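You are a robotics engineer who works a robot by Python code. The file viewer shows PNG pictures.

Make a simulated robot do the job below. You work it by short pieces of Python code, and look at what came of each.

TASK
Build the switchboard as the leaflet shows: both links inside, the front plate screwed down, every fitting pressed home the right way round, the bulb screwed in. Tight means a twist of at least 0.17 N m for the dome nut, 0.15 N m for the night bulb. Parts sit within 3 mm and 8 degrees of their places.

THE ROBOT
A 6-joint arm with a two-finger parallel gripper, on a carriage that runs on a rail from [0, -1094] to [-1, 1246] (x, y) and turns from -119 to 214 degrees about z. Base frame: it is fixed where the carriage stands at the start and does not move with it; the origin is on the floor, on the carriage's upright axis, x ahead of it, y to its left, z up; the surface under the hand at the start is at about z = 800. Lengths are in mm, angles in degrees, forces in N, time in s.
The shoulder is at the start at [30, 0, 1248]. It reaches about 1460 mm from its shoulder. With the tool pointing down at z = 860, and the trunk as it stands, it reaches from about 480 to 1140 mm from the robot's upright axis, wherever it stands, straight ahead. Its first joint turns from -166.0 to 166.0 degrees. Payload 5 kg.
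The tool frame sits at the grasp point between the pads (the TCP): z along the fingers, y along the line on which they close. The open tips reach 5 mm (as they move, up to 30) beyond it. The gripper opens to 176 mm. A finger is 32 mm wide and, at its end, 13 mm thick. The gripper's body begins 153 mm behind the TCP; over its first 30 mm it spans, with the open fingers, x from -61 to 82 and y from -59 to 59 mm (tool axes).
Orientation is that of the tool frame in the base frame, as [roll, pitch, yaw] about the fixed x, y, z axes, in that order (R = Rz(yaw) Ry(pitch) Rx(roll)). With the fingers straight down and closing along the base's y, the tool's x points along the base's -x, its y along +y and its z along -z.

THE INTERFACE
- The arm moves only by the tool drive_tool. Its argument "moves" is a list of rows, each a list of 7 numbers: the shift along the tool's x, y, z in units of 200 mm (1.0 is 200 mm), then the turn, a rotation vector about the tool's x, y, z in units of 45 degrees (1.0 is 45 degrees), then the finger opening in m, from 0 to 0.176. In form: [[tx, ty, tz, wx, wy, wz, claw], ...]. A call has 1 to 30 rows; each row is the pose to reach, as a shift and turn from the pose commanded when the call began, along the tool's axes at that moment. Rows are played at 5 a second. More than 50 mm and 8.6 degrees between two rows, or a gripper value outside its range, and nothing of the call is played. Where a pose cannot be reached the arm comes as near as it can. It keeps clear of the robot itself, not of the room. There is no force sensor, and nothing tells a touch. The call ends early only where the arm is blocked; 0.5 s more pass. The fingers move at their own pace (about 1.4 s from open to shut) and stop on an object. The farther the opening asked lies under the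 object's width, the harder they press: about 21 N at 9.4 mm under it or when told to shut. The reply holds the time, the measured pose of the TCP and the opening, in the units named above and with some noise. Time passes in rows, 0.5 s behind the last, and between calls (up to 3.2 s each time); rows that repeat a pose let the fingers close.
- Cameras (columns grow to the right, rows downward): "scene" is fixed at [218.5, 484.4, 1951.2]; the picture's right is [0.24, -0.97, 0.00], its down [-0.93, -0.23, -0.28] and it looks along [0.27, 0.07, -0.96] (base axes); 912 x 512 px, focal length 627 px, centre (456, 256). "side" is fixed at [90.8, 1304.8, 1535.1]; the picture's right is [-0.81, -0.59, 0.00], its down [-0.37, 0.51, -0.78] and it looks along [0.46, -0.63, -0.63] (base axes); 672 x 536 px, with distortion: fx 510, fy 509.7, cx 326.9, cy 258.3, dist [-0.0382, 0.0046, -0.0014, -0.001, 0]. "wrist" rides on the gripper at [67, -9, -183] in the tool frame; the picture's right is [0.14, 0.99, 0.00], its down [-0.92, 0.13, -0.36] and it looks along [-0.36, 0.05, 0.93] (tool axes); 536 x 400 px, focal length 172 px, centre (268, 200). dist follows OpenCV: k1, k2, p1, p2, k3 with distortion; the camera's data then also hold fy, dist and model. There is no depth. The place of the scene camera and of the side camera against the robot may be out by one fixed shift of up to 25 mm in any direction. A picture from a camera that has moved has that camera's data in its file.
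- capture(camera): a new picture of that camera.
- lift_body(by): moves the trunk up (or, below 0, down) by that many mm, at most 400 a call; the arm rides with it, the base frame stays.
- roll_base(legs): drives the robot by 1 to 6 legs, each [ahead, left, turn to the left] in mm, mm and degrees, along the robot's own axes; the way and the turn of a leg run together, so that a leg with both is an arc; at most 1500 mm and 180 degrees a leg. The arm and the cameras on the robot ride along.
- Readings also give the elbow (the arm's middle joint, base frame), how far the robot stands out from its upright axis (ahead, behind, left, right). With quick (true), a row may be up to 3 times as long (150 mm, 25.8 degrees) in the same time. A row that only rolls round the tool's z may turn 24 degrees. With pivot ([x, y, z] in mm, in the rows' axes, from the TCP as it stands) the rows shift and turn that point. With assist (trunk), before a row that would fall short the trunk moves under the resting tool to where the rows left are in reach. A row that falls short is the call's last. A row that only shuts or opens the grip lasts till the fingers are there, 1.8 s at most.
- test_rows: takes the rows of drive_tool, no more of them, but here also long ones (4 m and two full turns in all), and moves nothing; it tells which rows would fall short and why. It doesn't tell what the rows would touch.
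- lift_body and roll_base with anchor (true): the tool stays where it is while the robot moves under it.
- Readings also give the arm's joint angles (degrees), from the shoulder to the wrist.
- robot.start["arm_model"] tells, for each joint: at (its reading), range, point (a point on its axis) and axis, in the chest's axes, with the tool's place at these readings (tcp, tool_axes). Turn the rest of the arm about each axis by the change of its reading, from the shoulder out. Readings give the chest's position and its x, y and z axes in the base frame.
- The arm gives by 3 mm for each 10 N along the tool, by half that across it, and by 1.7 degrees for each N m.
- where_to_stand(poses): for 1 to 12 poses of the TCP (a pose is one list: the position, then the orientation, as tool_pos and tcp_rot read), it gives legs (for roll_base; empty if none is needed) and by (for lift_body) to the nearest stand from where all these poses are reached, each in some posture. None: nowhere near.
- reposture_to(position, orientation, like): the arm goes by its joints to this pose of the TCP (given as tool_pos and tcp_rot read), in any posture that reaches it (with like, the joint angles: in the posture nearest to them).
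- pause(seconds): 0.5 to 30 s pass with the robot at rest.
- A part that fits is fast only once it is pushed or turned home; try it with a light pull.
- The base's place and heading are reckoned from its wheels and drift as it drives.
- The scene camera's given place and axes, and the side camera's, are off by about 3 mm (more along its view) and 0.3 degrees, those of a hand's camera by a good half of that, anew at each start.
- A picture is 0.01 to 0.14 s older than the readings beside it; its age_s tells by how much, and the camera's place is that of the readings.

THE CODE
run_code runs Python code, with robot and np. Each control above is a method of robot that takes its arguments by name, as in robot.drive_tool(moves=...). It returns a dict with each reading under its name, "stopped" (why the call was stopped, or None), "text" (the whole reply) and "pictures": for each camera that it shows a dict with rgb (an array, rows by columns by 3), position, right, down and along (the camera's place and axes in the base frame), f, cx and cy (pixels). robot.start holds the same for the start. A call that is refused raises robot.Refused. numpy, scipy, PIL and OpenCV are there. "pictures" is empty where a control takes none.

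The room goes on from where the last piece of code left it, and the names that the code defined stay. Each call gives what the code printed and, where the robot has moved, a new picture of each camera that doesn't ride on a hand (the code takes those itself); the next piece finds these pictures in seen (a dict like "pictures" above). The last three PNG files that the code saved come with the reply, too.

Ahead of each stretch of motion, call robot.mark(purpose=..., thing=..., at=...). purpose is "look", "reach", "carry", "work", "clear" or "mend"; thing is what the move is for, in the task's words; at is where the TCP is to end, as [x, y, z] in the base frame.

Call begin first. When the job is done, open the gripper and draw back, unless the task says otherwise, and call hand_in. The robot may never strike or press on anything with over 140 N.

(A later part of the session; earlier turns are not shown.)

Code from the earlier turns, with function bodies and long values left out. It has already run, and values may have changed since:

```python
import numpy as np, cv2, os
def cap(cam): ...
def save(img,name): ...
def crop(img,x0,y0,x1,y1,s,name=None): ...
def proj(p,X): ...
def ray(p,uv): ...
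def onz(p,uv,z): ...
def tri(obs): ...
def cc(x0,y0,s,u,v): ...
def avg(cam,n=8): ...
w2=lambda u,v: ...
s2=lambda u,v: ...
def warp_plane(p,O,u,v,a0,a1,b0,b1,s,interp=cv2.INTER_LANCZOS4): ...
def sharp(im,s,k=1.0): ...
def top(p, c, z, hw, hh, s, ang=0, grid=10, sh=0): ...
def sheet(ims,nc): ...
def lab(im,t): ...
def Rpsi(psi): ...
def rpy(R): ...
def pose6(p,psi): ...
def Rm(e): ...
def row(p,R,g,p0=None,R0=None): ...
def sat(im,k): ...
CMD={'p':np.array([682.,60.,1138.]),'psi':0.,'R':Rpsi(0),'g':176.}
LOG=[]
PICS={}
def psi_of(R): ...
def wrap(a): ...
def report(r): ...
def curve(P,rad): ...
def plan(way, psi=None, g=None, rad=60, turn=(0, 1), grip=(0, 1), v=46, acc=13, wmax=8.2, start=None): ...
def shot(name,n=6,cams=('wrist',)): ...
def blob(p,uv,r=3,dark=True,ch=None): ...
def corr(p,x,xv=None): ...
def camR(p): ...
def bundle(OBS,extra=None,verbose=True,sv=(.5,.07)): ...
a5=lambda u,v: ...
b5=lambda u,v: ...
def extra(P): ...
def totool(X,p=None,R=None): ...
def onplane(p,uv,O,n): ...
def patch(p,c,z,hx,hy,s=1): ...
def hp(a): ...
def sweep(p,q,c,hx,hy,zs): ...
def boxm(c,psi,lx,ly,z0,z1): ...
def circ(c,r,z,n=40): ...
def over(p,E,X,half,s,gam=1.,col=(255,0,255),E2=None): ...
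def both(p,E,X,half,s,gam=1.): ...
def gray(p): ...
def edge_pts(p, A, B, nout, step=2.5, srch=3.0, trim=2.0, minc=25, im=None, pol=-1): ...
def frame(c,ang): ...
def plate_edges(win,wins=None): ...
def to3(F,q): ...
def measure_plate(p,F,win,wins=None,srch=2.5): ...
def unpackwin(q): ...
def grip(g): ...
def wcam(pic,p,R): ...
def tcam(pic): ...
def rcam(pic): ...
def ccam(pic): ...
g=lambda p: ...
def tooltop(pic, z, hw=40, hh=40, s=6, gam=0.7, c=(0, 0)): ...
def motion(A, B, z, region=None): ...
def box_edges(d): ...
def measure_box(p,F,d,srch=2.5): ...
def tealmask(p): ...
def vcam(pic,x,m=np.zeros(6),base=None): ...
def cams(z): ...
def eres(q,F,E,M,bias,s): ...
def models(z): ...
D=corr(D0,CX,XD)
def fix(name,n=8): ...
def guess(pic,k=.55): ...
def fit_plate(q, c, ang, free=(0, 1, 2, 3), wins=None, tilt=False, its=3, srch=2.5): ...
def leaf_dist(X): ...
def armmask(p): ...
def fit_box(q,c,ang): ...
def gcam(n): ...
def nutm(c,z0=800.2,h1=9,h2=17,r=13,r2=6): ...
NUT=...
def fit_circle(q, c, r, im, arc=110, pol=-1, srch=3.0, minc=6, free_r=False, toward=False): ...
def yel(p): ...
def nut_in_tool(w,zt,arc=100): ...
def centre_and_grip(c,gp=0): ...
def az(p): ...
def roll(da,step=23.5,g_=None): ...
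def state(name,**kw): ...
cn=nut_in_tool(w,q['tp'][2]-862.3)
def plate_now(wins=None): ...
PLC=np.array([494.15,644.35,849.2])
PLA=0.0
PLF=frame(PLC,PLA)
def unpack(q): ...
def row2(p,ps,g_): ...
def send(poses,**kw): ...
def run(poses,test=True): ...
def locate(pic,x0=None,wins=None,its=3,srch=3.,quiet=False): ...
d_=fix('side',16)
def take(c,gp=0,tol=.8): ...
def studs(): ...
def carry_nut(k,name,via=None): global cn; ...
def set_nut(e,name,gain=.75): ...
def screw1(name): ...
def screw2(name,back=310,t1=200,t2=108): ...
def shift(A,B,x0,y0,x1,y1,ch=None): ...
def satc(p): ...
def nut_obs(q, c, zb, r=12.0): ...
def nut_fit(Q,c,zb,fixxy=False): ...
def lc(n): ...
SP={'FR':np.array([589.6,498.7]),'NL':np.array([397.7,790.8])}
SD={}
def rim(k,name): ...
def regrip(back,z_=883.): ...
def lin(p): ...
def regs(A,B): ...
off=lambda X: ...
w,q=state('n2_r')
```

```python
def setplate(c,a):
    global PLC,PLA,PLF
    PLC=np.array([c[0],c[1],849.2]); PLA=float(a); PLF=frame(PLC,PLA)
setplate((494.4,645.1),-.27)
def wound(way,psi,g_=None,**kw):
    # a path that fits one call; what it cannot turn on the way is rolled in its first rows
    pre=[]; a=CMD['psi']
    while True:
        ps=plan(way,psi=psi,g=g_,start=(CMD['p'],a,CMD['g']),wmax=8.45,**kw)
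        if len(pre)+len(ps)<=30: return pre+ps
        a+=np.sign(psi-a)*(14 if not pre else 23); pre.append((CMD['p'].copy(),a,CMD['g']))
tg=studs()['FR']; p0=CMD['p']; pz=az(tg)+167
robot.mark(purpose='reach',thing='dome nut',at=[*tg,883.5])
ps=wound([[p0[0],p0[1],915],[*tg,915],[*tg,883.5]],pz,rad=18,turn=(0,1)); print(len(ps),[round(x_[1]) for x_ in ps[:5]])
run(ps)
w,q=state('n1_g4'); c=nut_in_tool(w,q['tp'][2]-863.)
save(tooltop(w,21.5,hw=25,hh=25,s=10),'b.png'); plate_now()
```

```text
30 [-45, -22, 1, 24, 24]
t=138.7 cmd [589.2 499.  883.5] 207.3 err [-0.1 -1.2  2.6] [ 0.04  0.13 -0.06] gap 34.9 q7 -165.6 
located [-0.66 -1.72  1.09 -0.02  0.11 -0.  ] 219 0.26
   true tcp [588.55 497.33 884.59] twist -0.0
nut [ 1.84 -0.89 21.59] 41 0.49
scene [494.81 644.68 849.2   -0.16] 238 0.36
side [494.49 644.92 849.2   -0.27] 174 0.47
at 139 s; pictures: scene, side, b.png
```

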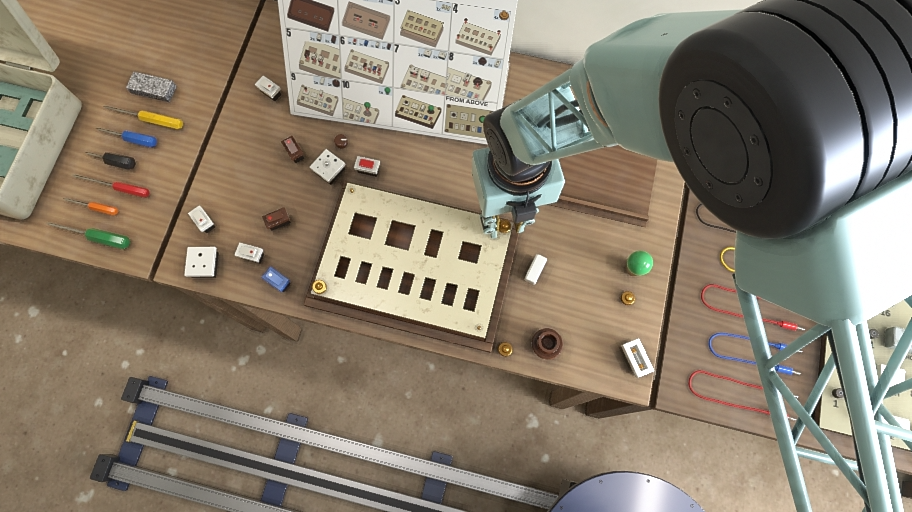

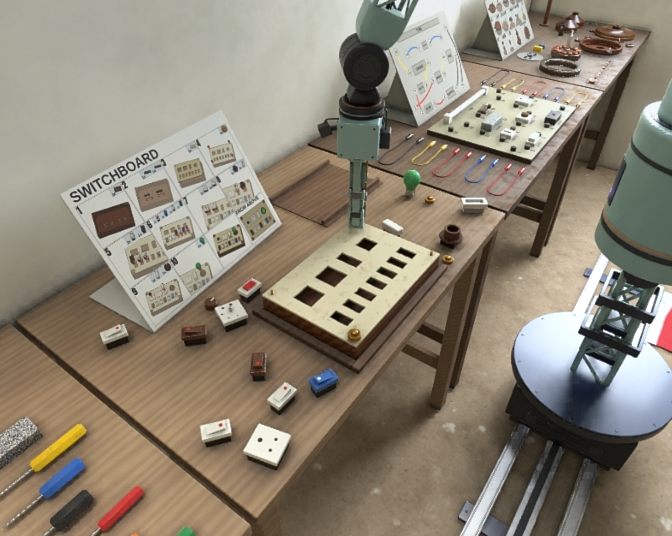

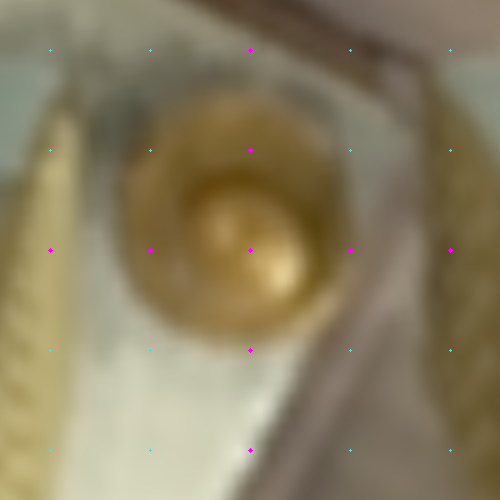

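```python
def roll_rows(a0,da,g_,p):
    n=int(np.ceil(abs(da)/23.8+.8)); wt=np.ones(n)
    if n>2: wt[0]=wt[-1]=.6
    return [(p.copy(),a,g_) for a in a0+da*np.cumsum(wt)/wt.sum()]
def twist(name):
    w=shot(name,4); x0=guess(w); x0[5]=.5; q=locate(w,x0=x0,srch=5,its=4,quiet=True)
    print('   true tcp',q['tp'].round(2),'twist',q['x'][5].round(2),q['n']); return q['x'][5]
def rewind(da,go=32):
    p=CMD['p']; a=CMD['psi']
    return send([(p,a,go)]+roll_rows(a,da,go,p)+[(p,a+da,0)])
def strokes(name,done,first=True,maxn=5,thr=1.0):
    # done: degrees already turned
    for i in range(maxn):
        if i or not first: rewind(334)
        send(roll_rows(CMD['psi'],-334,0,CMD['p'])); done+=334
        tw=twist('%s_s%d'%(name,done))
        if tw>thr and done>1200: break
    return done
setplate((494.6,644.8),-.22)
tg=CMD['p'][:2]+[.7,.9]; pz=CMD['psi']
robot.mark(purpose='work',thing='dome nut',at=[*tg,882.5])
send([(np.r_[tg,882.5],pz,35),(np.r_[tg,882.5],pz,0)])
print(strokes('n1',631,maxn=3))
```

```text
t=139.7 cmd [589.9 499.9 882.5] 207.3 err [ 0.7 -0.1  1.1] [ 0.04  0.13 -0.06] gap 23.4 q7 -165.4 
t=144.0 cmd [589.9 499.9 882.5] -126.7 err [-0.5 -0.6  0.2] [-0.46  0.22 -0.06] gap 23.4 q7 169.2 
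   true tcp [589.23 498.56 882.28] twist 0.58 271
t=149.2 cmd [589.9 499.9 882.5] 207.3 err [-0.5 -0.4  0.1] [-0.22 -0.    0.34] gap 25.0 q7 -165.3 
t=154.1 cmd [589.9 499.9 882.5] -126.7 err [ 0.4  0.7 -0.6] [-0.24  0.18  0.14] gap 25.0 q7 168.7 
   true tcp [589.43 498.76 881.44] twist 0.17 271
t=160.3 cmd [589.9 499.9 882.5] 207.3 err [-0.5  0.2  1.6] [-0.18 -0.09  0.04] gap 23.7 q7 -165.2 
t=164.6 cmd [589.9 499.9 882.5] -126.7 err [ 0.8 -0.7 -0.3] [-0.18  0.26  0.24] gap 24.9 q7 168.4 
   true tcp [589.47 498.86 882.29] twist 1.13 269
1633
at 165 s; pictures: scene, side
```

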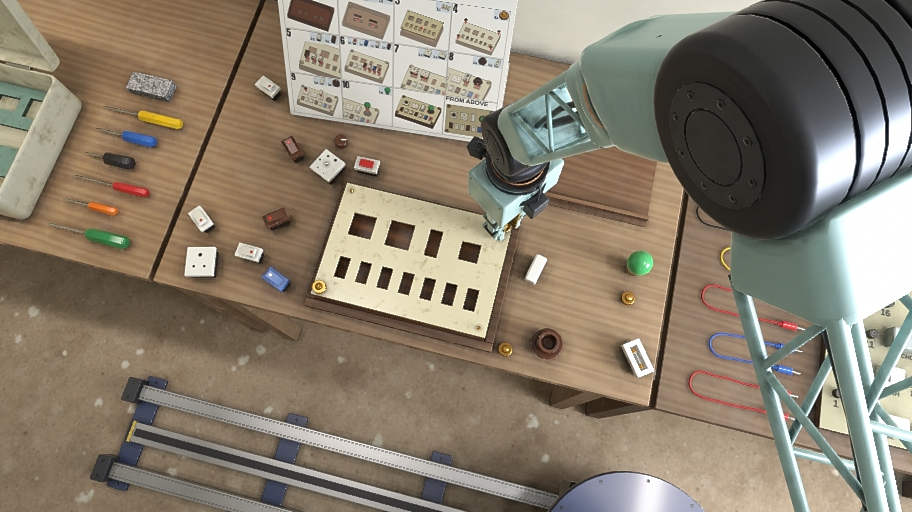

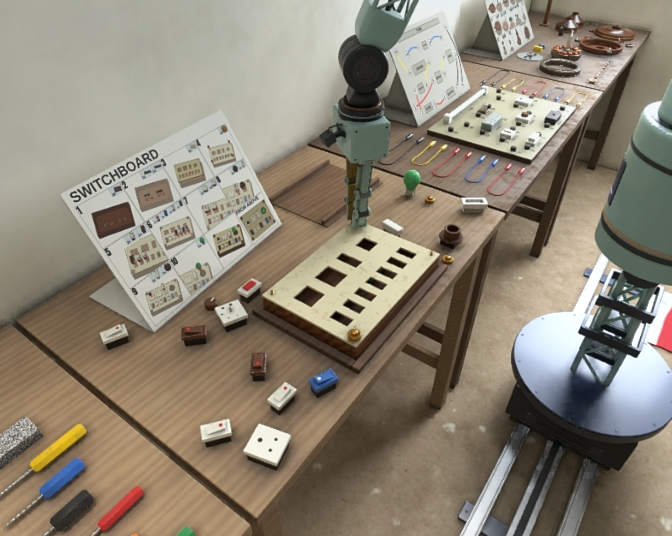

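```python
wT=PICS['n1_s1633']
print('vs earlier strokes',motion(PICS['n1_s965'],wT,802,off)[0],motion(PICS['n1_s1299'],wT,802,off)[0])
robot.mark(purpose='clear',thing='dome nut',at=list(CMD['p']))
grip(36); w,q=state('n1_r2'); print('spring-back',motion(wT,w,802,off))
o=plate_now(); setplate((o[0][:2]+o[1][:2])/2,(o[0][3]+o[1][3])/2); st_=studs(); print(st_)
d=fix('side',24); print('NL',nut_fit([d],st_['NL'],854,True),'FR',nut_fit([d],st_['FR'],854,True))
save(np.hstack([both(d,circ(st_[k],12,854.3),[*st_[k],856],12,16,.8) for k in('NL','FR')]),'a.png')
```

```text
vs earlier strokes [ 0.07  0.93  0.03 -0.08 -0.02  0.57] [-0.19  0.1   0.9   0.22 -0.21  1.02]
t=165.3 cmd [589.9 499.9 882.5] -126.7 err [ 0.7 -0.6 -0.3] [-0.18 -0.24  0.14] gap 35.9 q7 169.1 
located [-0.48 -0.99 -0.13 -0.12 -0.15  0.22] 271 0.25
   true tcp [589.43 498.96 882.37] twist 0.22
spring-back (array([ 0.04, -0.42,  0.34,  0.17, -0.09, -0.82]), 31, np.float64(1.43))
scene [494.68 645.05 849.2   -0.14] 237 0.36
side [494.42 645.37 849.2   -0.18] 176 0.43
{'NR': array([397.64555535, 499.8761888 ]), 'NL': array([398.45985376, 791.87505338]), 'FR': array([589.64480878, 499.34075971]), 'FL': array([590.45910718, 791.33962429])}
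NL (array([398.46, 791.87, 853.95]), 23, np.float64(0.26)) FR (array([589.64, 499.34, 849.37]), 2, np.float64(0.0))
at 165 s; pictures: scene, side, a.png
```

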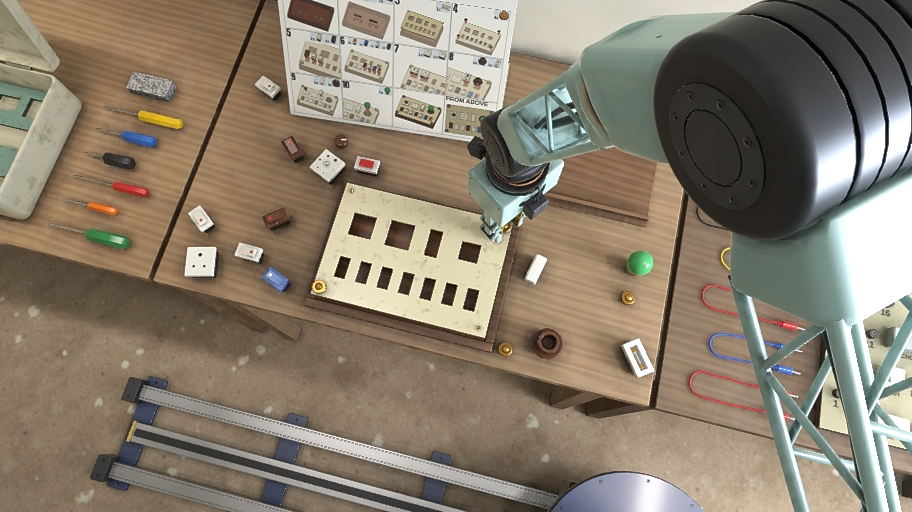

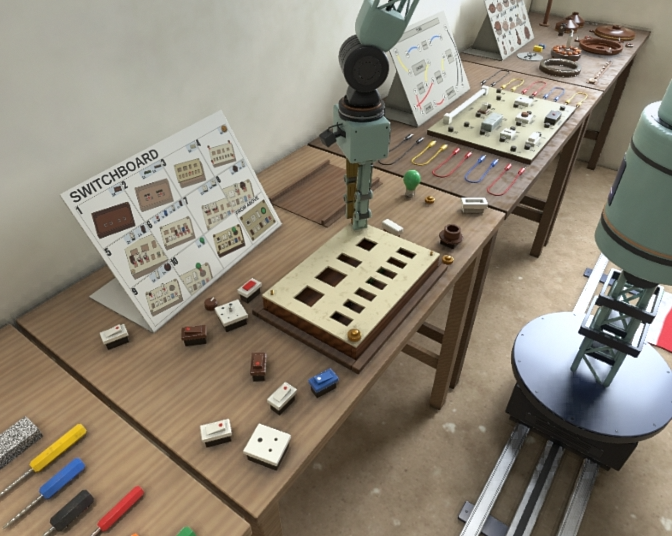

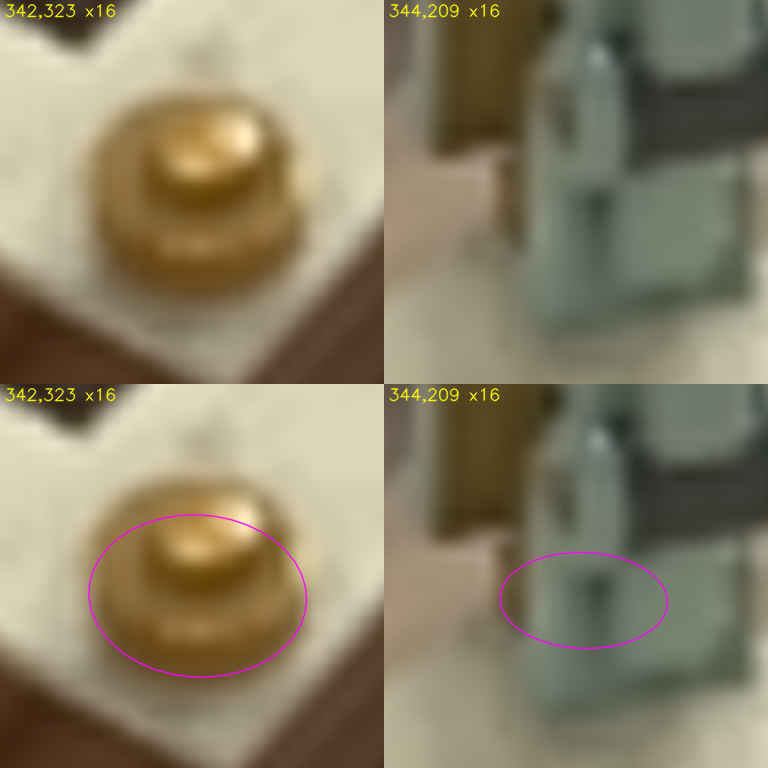

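```python
tg=NUT['N3']; p0=CMD['p']
robot.mark(purpose='reach',thing='dome nut',at=[*tg,833.5])
ps=plan([[p0[0],p0[1],920],[*tg,918],[*tg,833.5]],psi=3,rad=[25,35],turn=(.02,.74),wmax=8.45); print(len(ps))
r=run(ps)
w=shot('n3_g',6); c=nut_in_tool(w,21.5); save(tooltop(w,21.5,hw=30,hh=30,s=10),'b.png')
o=plate_now(); setplate((o[0][:2]+o[1][:2])/2,(o[0][3]+o[1][3])/2); st_=studs()
d=fix('side',24); print('NL',nut_fit([d],st_['NL'],854,True),'FR',nut_fit([d],st_['FR'],854,True))
print(shift(d_,d,351,214,362,226),shift(d_,d,372,228,400,250))
```

```text
22
t=170.2 cmd [526.8 246.8 833.5] 3.0 err [1.  2.2 1.5] [ 0.01 -0.1  -0.1 ] gap 35.9 q7 23.7 
nut [ 1.1   0.01 21.5 ] 41 0.51
scene [494.68 645.05 849.2   -0.13] 243 0.36
side [494.45 645.37 849.2   -0.18] 179 0.47
NL (array([398.46, 791.87, 854.09]), 23, np.float64(0.26)) FR (array([589.68, 499.35, 854.51]), 23, np.float64(0.29))
(array([-0.17,  0.9 ,  1.01,  2.49]), np.float64(6.5)) (array([-0.32,  0.09,  0.75, 21.22]), np.float64(9.5))
at 170 s; pictures: scene, side, b.png
```

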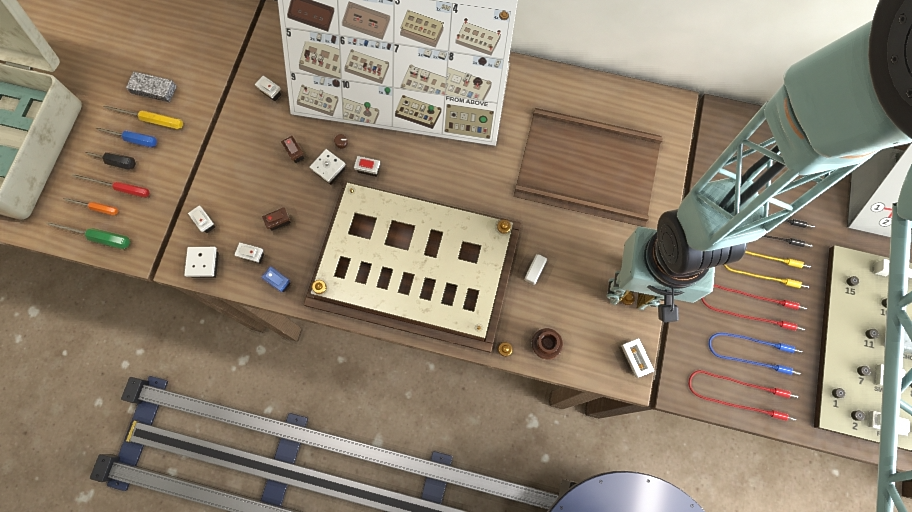

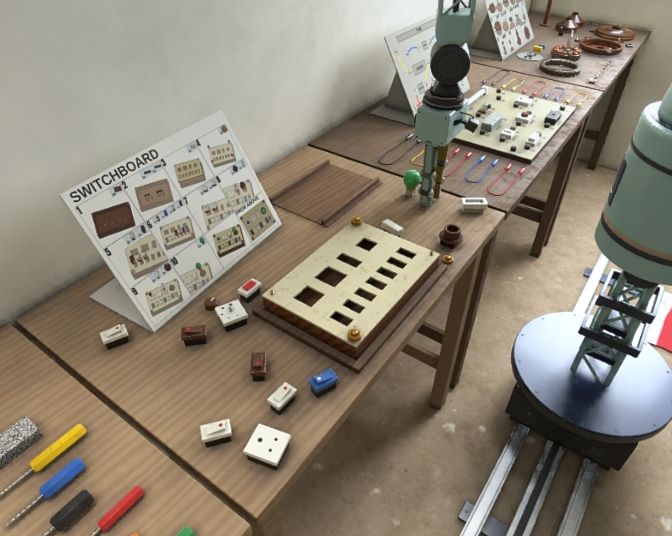

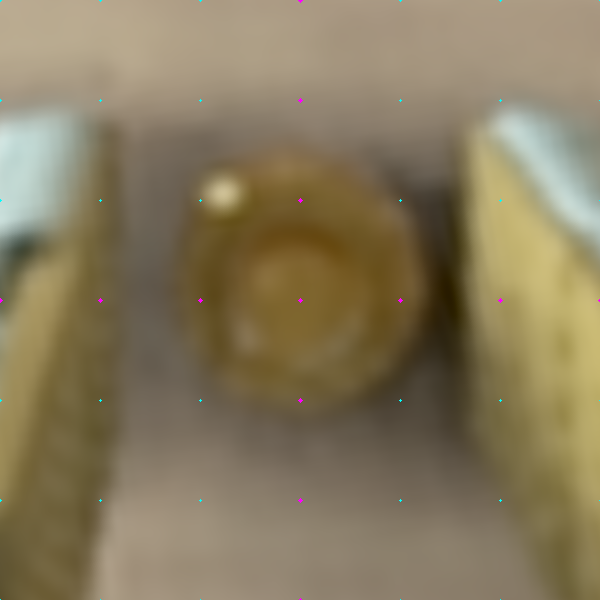

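```python
def carry_nut(k,name,dq=167,t0=.02):
    global cn
    w=shot(name+'_c',4); cn=nut_in_tool(w,21.5,55)
    if np.hypot(*cn[:2])>1.5: cn=np.array([0,0,21.5])
    tg=studs()[k]; p0=CMD['p']
    robot.mark(purpose='carry',thing='dome nut',at=[*tg,887])
    while True:
        pz=az(tg)+dq
        ps=plan([[p0[0],p0[1],915],[*tg,915],[*tg,895]],psi=pz,rad=[25,19],turn=(t0,1),wmax=8.45)
        if len(ps)<=30: break
        dq-=3
    print(len(ps),dq); run(ps)
    w=shot(name+'_p',6); q=locate(w)
    X=q['tp']+q['tR']@np.r_[cn[:2],33.5]; e=tg-X[:2]; print('nut bottom',X.round(2),'to go',e.round(2))
    crop(w['rgb'],0,0,536,340,2,'a.png'); return e,q
take(c)
e,q=carry_nut('FL','n3',t0=.06)
```

```text
t=171.0 cmd [525.7 246.7 833.5] 3.0 err [ 1.5  1.8 -0.1] [ 0.01 -0.1  -0.1 ] gap 23.1 q7 22.9 
nut [ 0.83  0.16 21.5 ] 19 0.45
30 155
t=177.5 cmd [590.5 791.4 895. ] 208.3 err [-0.7 -1.   0.1] [ 0.27 -0.08 -0.07] gap 23.1 q7 -153.7 
located [-1.51 -0.94 -0.94  0.36 -0.05  0.  ] 41 0.15
nut bottom [589.78 790.87 860.56] to go [0.68 0.48]
at 177 s; pictures: scene, side, a.png
```

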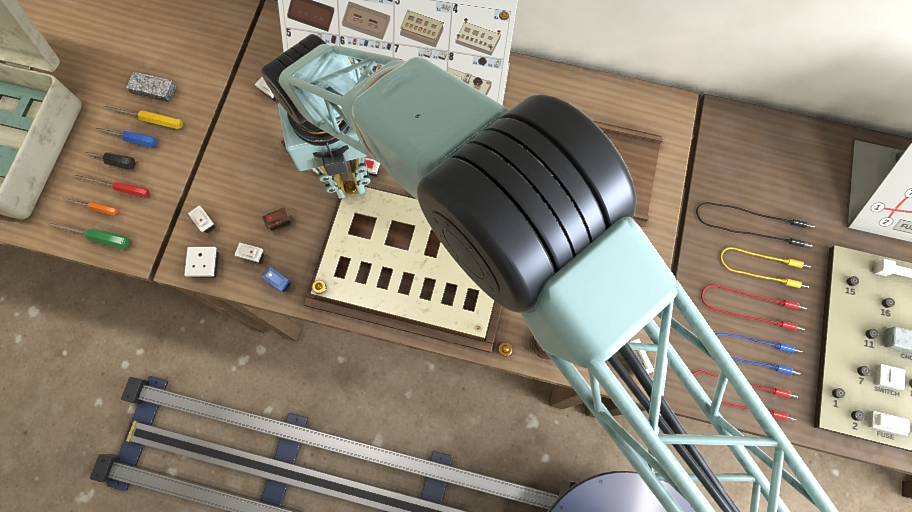

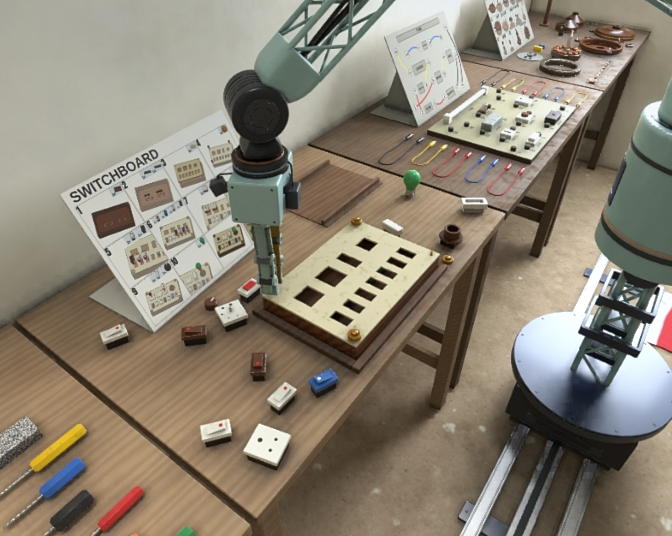

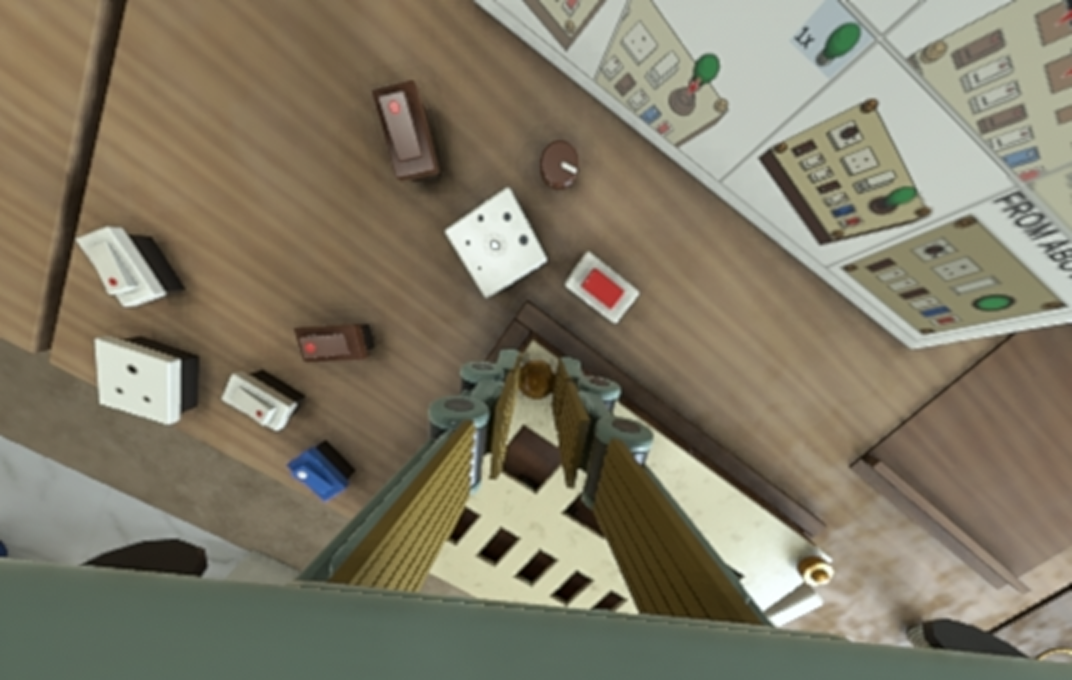

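```python
w,q=set_nut(e,'n3')
def screw_all(name,k):
    robot.mark(purpose='work',thing='dome nut',at=[*studs()[k],882.5])
    a=az(CMD['p']); first=CMD['psi']-(a-167); done=first
    send(roll_rows(CMD['psi'],-first,0,CMD['p'])); twist(name+'_s1')
    if name+'_s1' in PICS and LOG[-1][1]['finger_gap']<20: raise Exception('lost')
    for i in range(3):
        rewind(334); send(roll_rows(CMD['psi'],-334,0,CMD['p'])); done+=334; twist(name+'_s%d'%(i+2))
    last=1600-done; rewind(last); send(roll_rows(CMD['psi'],-last,0,CMD['p'])); return twist(name+'_s5')
zt=(q['tp'][2]+w['read']['tool_pos'][2])/2; print(zt)
if 885.8<zt<889: screw_all('n3','FL')
```

```text
t=178.6 cmd [591.  791.7 883. ] 208.3 err [-0.8  0.4  3.9] [ 0.14 -0.04 -0.17] gap 23.1 q7 -153.5 
located [-1.58 -0.66  2.69  0.14 -0.07 -0.17] 41 0.23
   true tcp [589.39 791.05 885.69] twist -0.17
   vs stud [('FL', array([-1.07, -0.3 ]))]
886.2925908974
t=182.8 cmd [591.  791.7 883. ] -113.7 err [-0.2  0.7  1.8] [ 0.09 -0.04  0.14] gap 23.1 q7 168.3 
   true tcp [590.29 790.1  885.12] twist 0.12 60
t=188.1 cmd [591.  791.7 883. ] 220.3 err [-0.2  0.2  0. ] [-0.22 -0.05 -0.06] gap 24.9 q7 -165.3 
t=192.3 cmd [591.  791.7 883. ] -113.7 err [-0.6 -0.  -0.5] [-0.22 -0.01 -0.36] gap 24.9 q7 169.0 
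   true tcp [589.91 790.59 881.52] twist 0.17 61
t=198.0 cmd [591.  791.7 883. ] 220.3 err [-0.9  0.5 -0.5] [-0.1  -0.35  0.24] gap 24.4 q7 -165.3 
t=203.1 cmd [591.  791.7 883. ] -113.7 err [-0.6 -0.4 -1.5] [ 0.18 -0.08  0.24] gap 23.4 q7 168.1 
   true tcp [590.   791.14 881.12] twist 0.22 60
t=209.0 cmd [591.  791.7 883. ] 220.3 err [0.3 0.8 1.9] [-0.14  0.01  0.24] gap 25.2 q7 -165.8 
t=213.3 cmd [591.  791.7 883. ] -113.7 err [-1.1  0.3  0.7] [-0.08 -0.18  0.14] gap 25.2 q7 168.6 
   true tcp [590.09 790.18 882.75] twist 0.46 62
t=218.1 cmd [591.  791.7 883. ] 162.2 err [ 0.4  0.4 -0.5] [ 0.   -0.   -0.05] gap 25.2 q7 -107.6 
t=221.8 cmd [591.  791.7 883. ] -113.7 err [-1.  -0.1 -1.1] [0.17 0.14 0.04] gap 23.7 q7 168.0 
   true tcp [590.07 790.35 881.8 ] twist 0.5 60
at 222 s; pictures: scene, side, b.png
```

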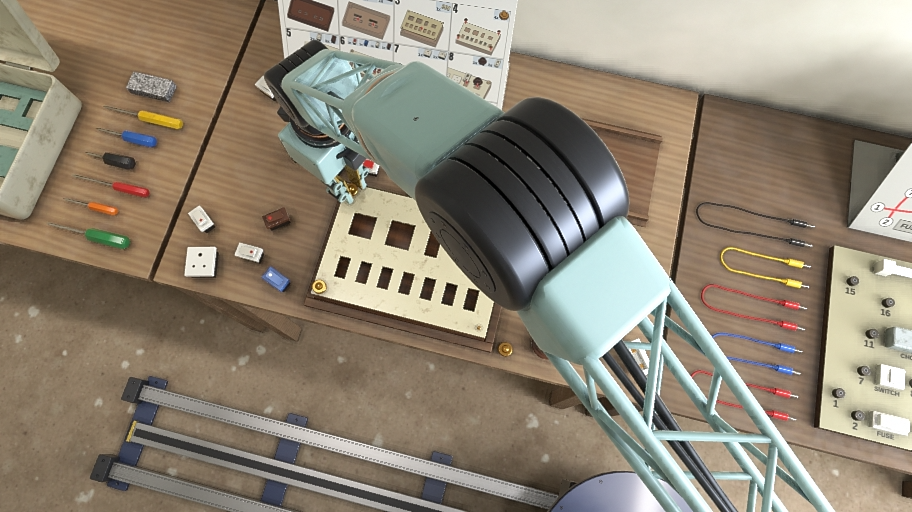

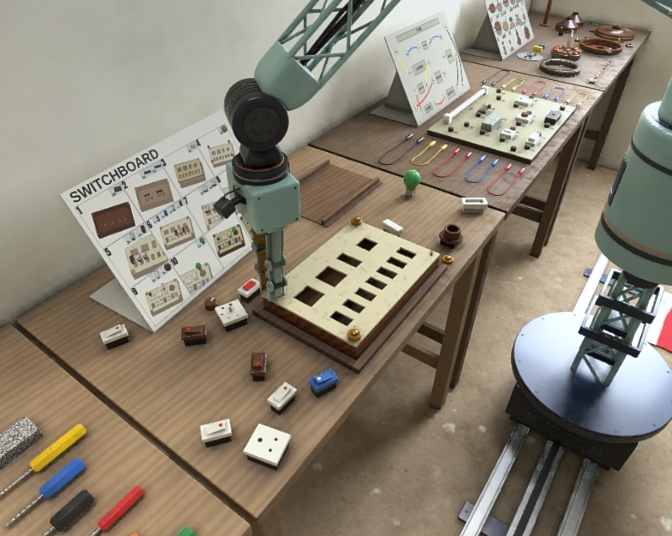

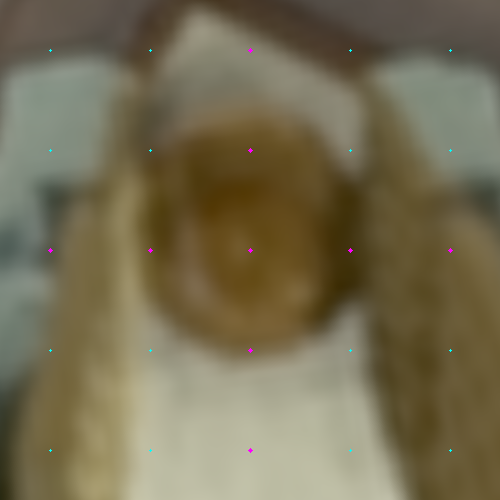

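```python
for k in '1234': print(k,motion(PICS['n3_s'+k],PICS['n3_s5'],805,off)[0])
SP.update(studs())
rewind(134-CMD['psi']); rim('FL','fl_a'); twist('n3_c6')
send(roll_rows(CMD['psi'],-180,0,CMD['p'])); rim('FL','fl_b'); twist('n3_s6')
save(np.hstack([over(SD[k],[],[*SP['FL'],858],12,16,.7) for k in ('fl_a','fl_b')]),'a.png')
u0,v0=proj(D,[*SP['FL'],858])[0].astype(int)
print(shift(SD['fl_a'],SD['fl_b'],u0-4,v0-7,u0+5,v0+9,[1,0,-1]),shift(SD['fl_a'],SD['fl_b'],293,284,326,306),shift(SD['fl_a'],SD['fl_b'],305,316,330,338))
```

```text
1 [ 0.84 -0.87 -2.9   0.08  0.22  0.12]
2 [ 0.36 -0.13  0.38  0.34  0.21  0.37]
3 [ 0.89 -0.86  0.83  0.01  0.01  0.24]
4 [ 0.61 -0.29 -0.51  0.44  0.08 -0.1 ]
t=226.1 cmd [591.  791.7 883. ] 134.0 err [-0.1 -0.4  1.1] [-0.   -0.14  0.  ] gap 24.5 q7 -79.3 
   rim fl_a 854.45 (23, np.float64(0.54))
   true tcp [589.83 792.16 882.66] twist 0.45 208
t=228.7 cmd [591.  791.7 883. ] -46.0 err [ 0.  -0.2  1.1] [-0.63  0.22  0.1 ] gap 25.0 q7 100.8 
   rim fl_b 854.47 (23, np.float64(0.62))
   true tcp [590.79 791.15 882.15] twist 0.35 231
(array([-0.03,  0.03,  0.98,  0.6 ]), np.float64(0.6)) (array([0.01, 0.01, 1.  , 0.21]), np.float64(2.1)) (array([0.01, 0.  , 1.  , 0.04]), np.float64(0.3))
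at 229 s; pictures: scene, side, a.png
```

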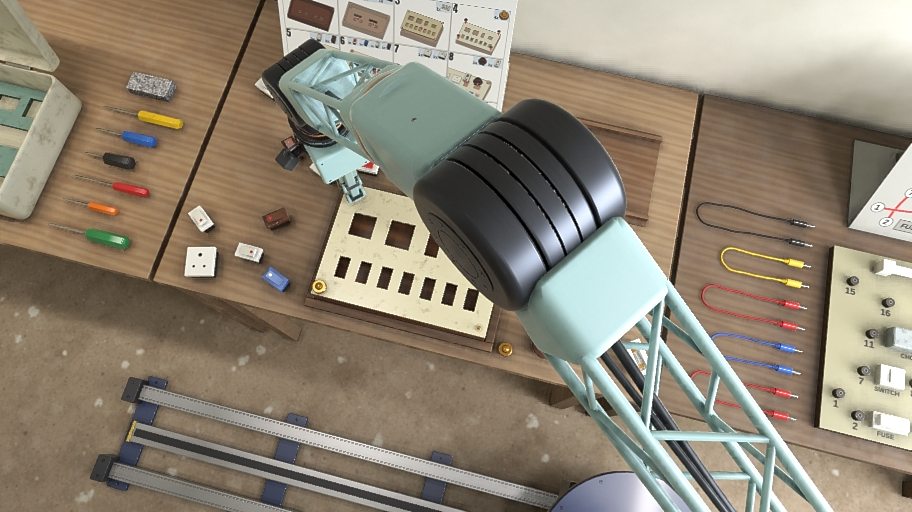

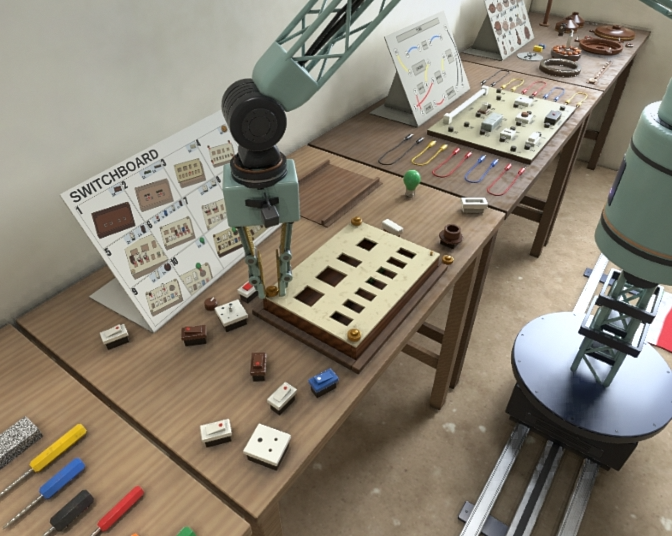

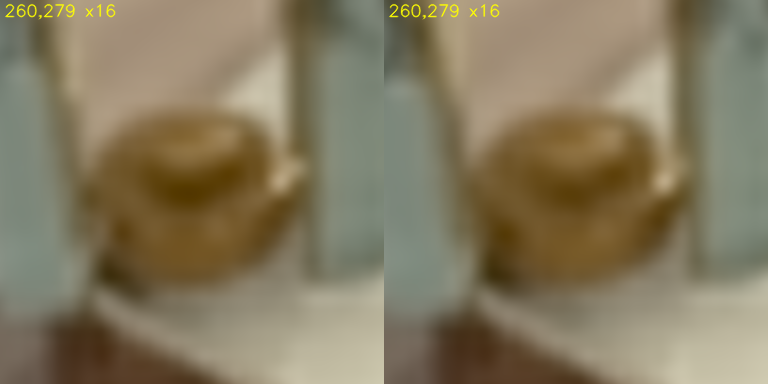

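```python
p=CMD['p']; a=CMD['psi']
send([(p,a-1,0),(p,a-2,0)]); twist('n3_s7'); print(motion(PICS['n3_s6'],PICS['n3_s7'],805,off))
```

```text
t=229.3 cmd [591.  791.7 883. ] -48.0 err [-0.2 -0.5  0.9] [ 0.21 -0.08  0.3 ] gap 24.9 q7 102.3 
   true tcp [590.64 790.88 881.99] twist 0.66 222
(array([-0.22, -0.34, -0.16,  0.57, -0.26, -1.73]), 79, np.float64(0.74))
at 229 s; pictures: scene, side
```

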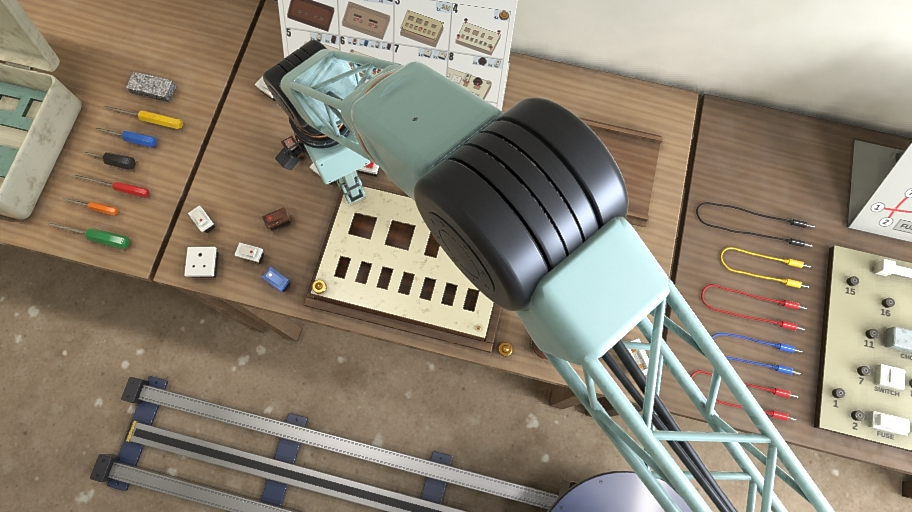

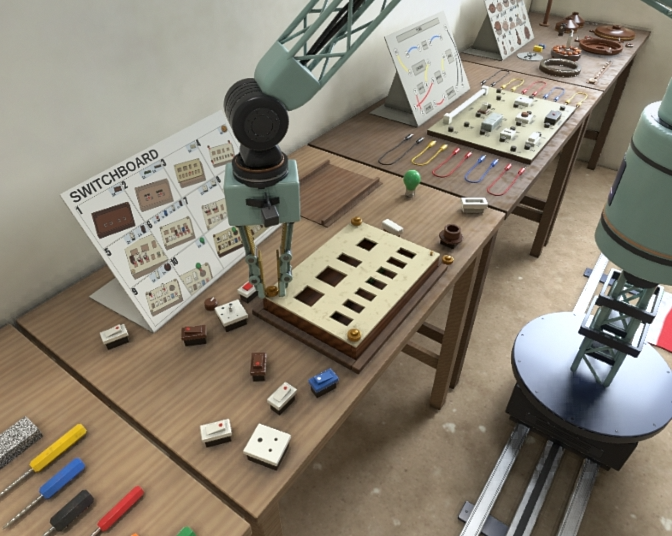

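```python
p=CMD['p']; a=CMD['psi']
send([(p,a-1.5,0),(p,a-3,0),(p,a-4,0)]); twist('n3_s8')
rim('FL','fl_c'); print(shift(SD['fl_b'],SD['fl_c'],u0-4,v0-7,u0+5,v0+9,[1,0,-1]))
save(np.hstack([crop(PICS[k]['rgb'],232,160,304,250,7) for k in('n3_c6','n3_s6','n3_s8')]),'a.png')
```

```text
t=230.1 cmd [591.  791.7 883. ] -52.0 err [-0.3 -0.3  0.9] [ 0.34 -0.11  0.3 ] gap 24.9 q7 106.2 
   true tcp [590.28 791.06 881.96] twist 0.58 222
   rim fl_c 854.5 (23, np.float64(0.35))
(array([-0.06, -0.06,  0.98,  0.83]), np.float64(1.2))
at 230 s; pictures: scene, side, a.png
```

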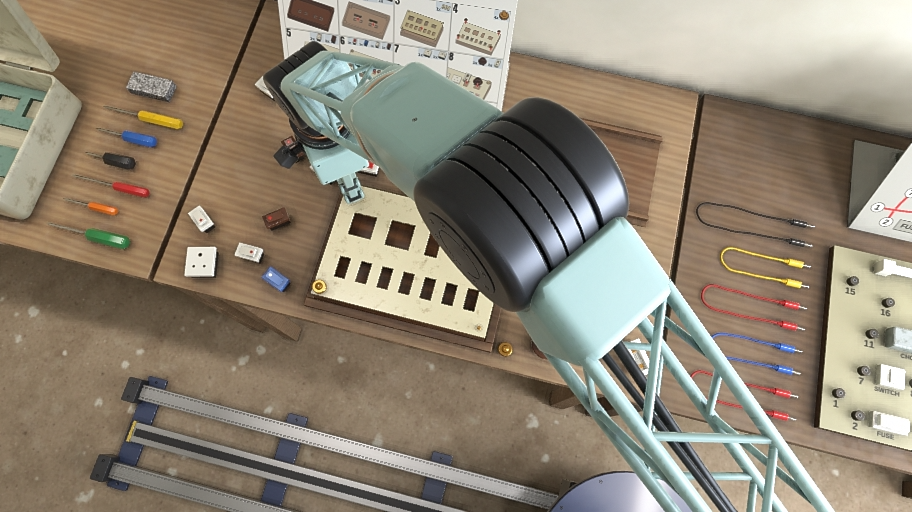

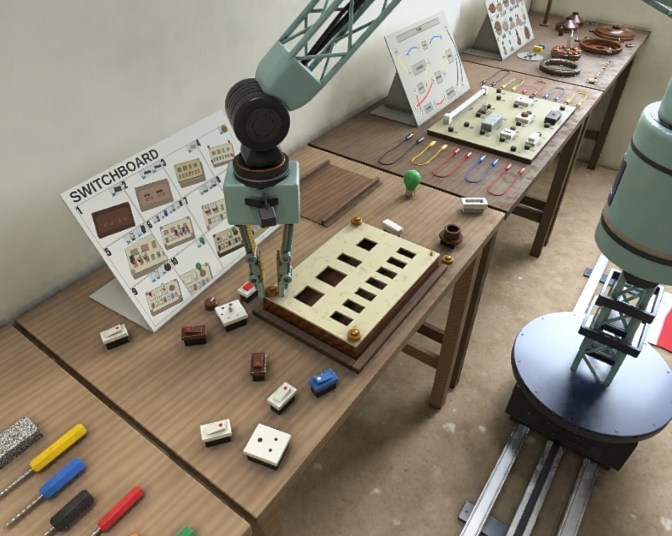

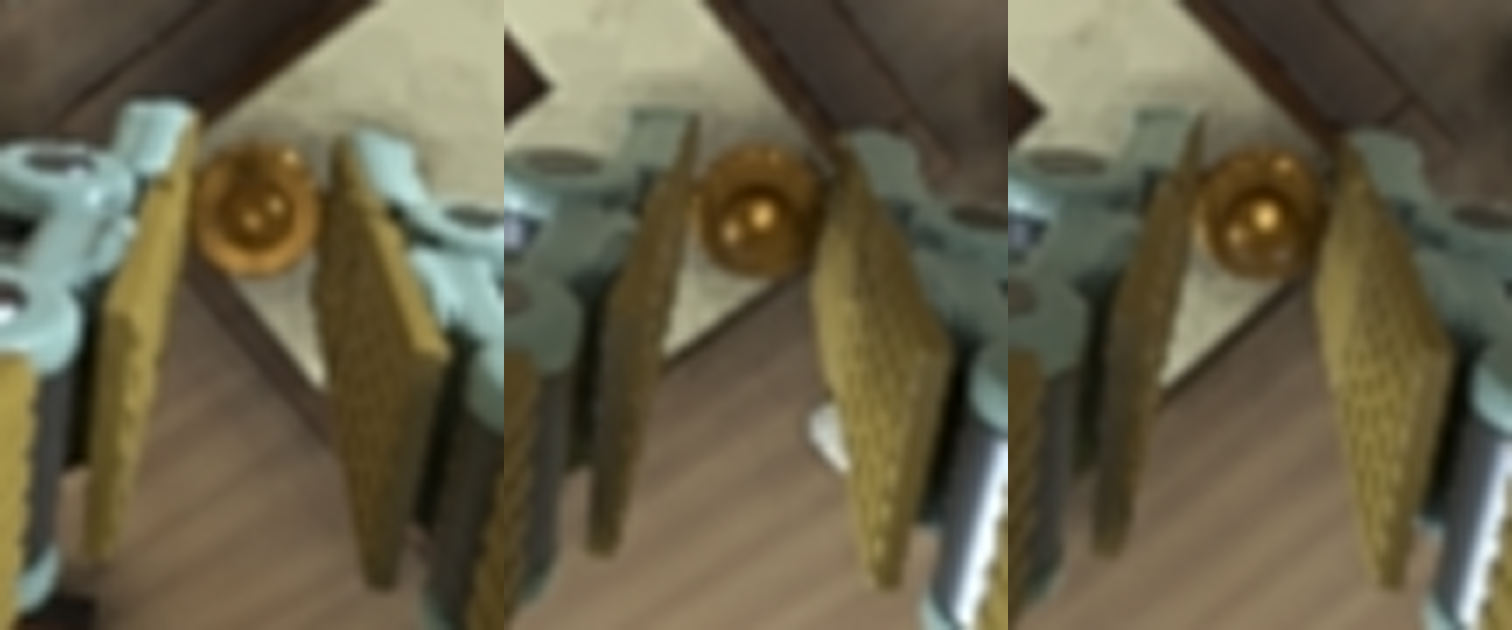

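```python
p=CMD['p']; a=CMD['psi']
send([(p,a-8,0),(p,a-17,0),(p,a-23,0),(p,a-26,0)]); twist('n3_s9')
print([(round(c_['psi']),r_['finger_gap']) for c_,r_ in LOG if abs(c_['p'][0]-398.9)<.2 and c_['g']==0])
print([(round(c_['psi']),r_['finger_gap']) for c_,r_ in LOG if abs(c_['p'][0]-589.6)<.5 and c_['g']==0])
```

```text
t=231.2 cmd [591.  791.7 883. ] -78.0 err [ 0.  -0.7  0.8] [ 0.06 -0.29  0.4 ] gap 24.4 q7 132.4 
   true tcp [590.47 790.59 882.5 ] twist 1.15 122
[(230, 23.1), (-104, 23.1), (206, 23.7), (206, 23.2), (6, 23.2), (-102, 23.2), (98, 25.1), (98, 25.1), (-2, 25.1), (-102, 25.1), (229, 24.3), (121, 24.3), (-59, 23.5), (-103, 23.5), (121, 23.2), (-59, 23.2), (230, 25.1), (-59, 25.1)]
[(206, 23.0), (206, 23.0), (206, 23.0), (40, 23.0), (-127, 23.0), (73, 24.6), (-7, 24.6), (-67, 24.6), (-83, 24.6), (17, 24.8), (17, 24.8), (-33, 24.8), (-83, 24.8), (-125, 24.8), (207, 23.4), (-127, 23.4), (207, 25.0), (-127, 25.0), (207, 23.7), (-127, 24.9)]
at 231 s; pictures: scene, side
```

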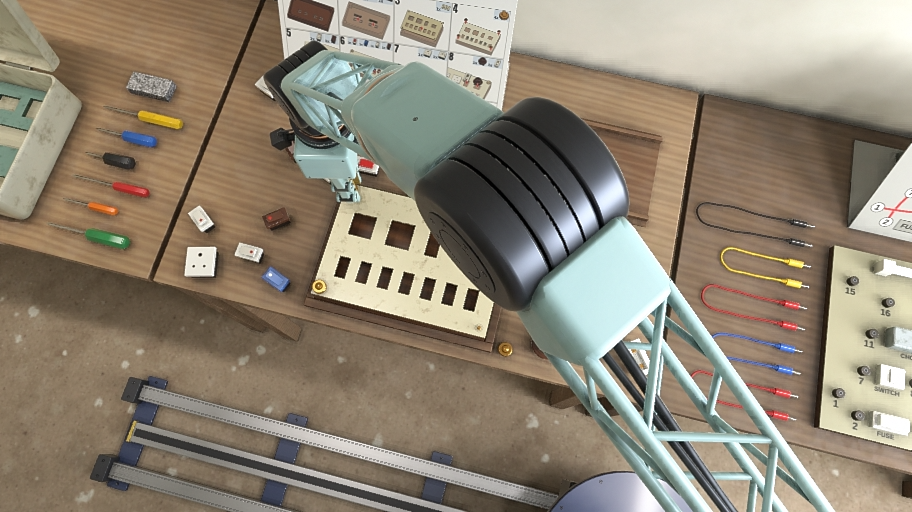

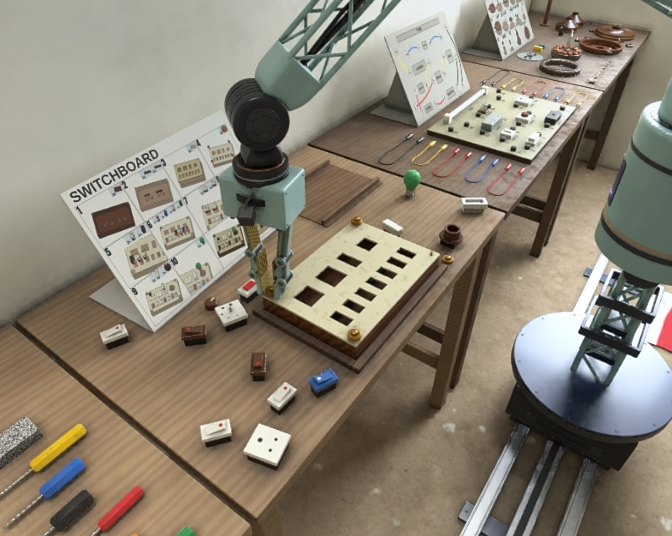

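```python
robot.mark(purpose='clear',thing='dome nut',at=list(CMD['p']))
grip(36)
tg=NUT['N4']+[.3,.1]; p0=CMD['p']
robot.mark(purpose='reach',thing='dome nut',at=[*tg,833.5])
ps=plan([[p0[0],p0[1],918],[*tg,918],[*tg,833.5]],psi=92,rad=[25,25],turn=(.0,.84),wmax=8.45); print(len(ps))
r=run(ps)
w=shot('n4_g',6); c=nut_in_tool(w,21.5); save(tooltop(w,21.5,hw=30,hh=30,s=10),'b.png')
o=plate_now(); setplate(o[1][:2]+[.1,-.15],o[1][3]+.03); st_=studs(); print(st_)
```

```text
t=231.9 cmd [591.  791.7 883. ] -78.0 err [-0.3 -0.6  0.8] [ 0.14 -0.18 -0.2 ] gap 35.5 q7 133.0 
27
t=237.6 cmd [380.3 445.  833.5] 92.0 err [-0.4 -1.   1.5] [-0.2  -0.01 -0.1 ] gap 35.5 q7 -43.5 
nut [ 0.27  0.69 21.5 ] 41 0.27
scene [494.83 644.74 849.2   -0.22] 221 0.32
side [494.56 645.06 849.2   -0.3 ] 177 0.45
{'NR': array([397.46623547, 499.77297552]), 'NL': array([398.85978623, 791.76965018]), 'FR': array([589.46404895, 498.85666816]), 'FL': array([590.85759971, 790.85334283])}
at 238 s; pictures: scene, side, b.png
```

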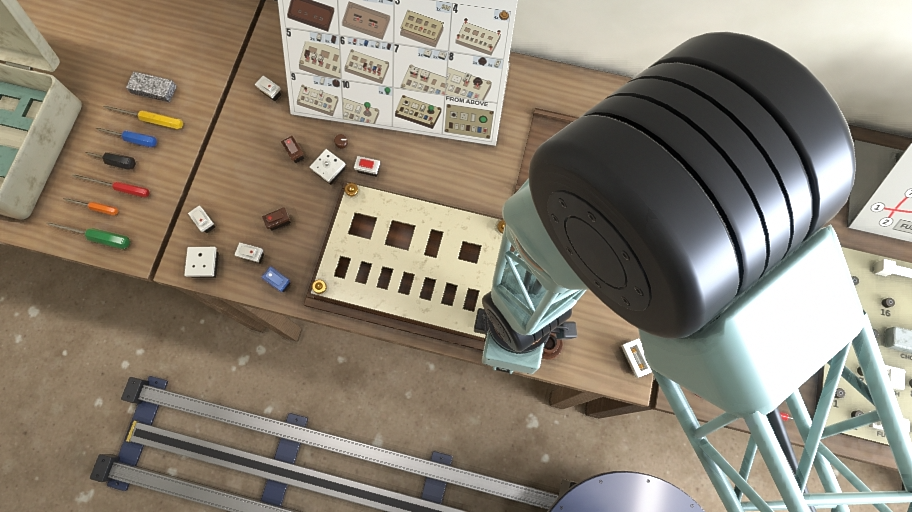

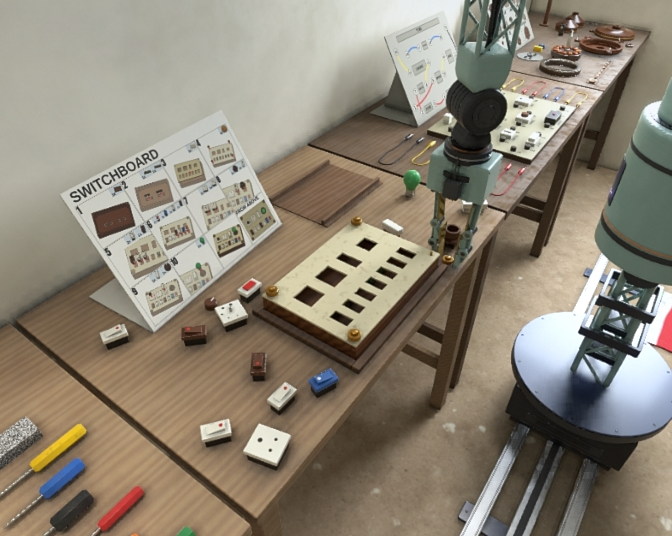

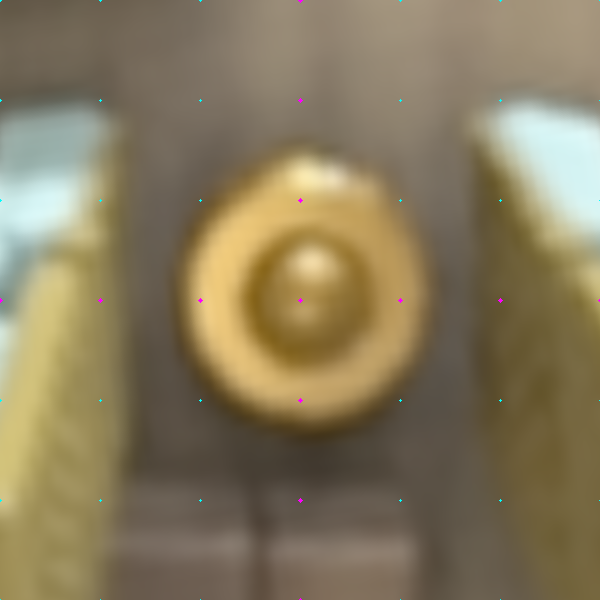

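```python
take(c)
e,q=carry_nut('NR','n4',t0=.33)
```

```text
t=238.4 cmd [380.3 445.  833.5] 92.0 err [-0.5 -0.7  1.1] [-0.1 -0.1 -0.1] gap 24.8 q7 -43.5 
nut [ 0.3  -0.12 21.5 ] 23 0.23
19 167
t=242.6 cmd [397.5 499.8 895. ] 218.5 err [ 0.1 -0.5 -0.7] [ 0.24  0.19 -0.2 ] gap 24.8 q7 -166.1 
located [-0.64 -1.19  0.    0.2   0.13 -0.19] 196 0.2
nut bottom [396.91 498.98 861.51] to go [0.55 0.79]
at 243 s; pictures: scene, side, a.png
```

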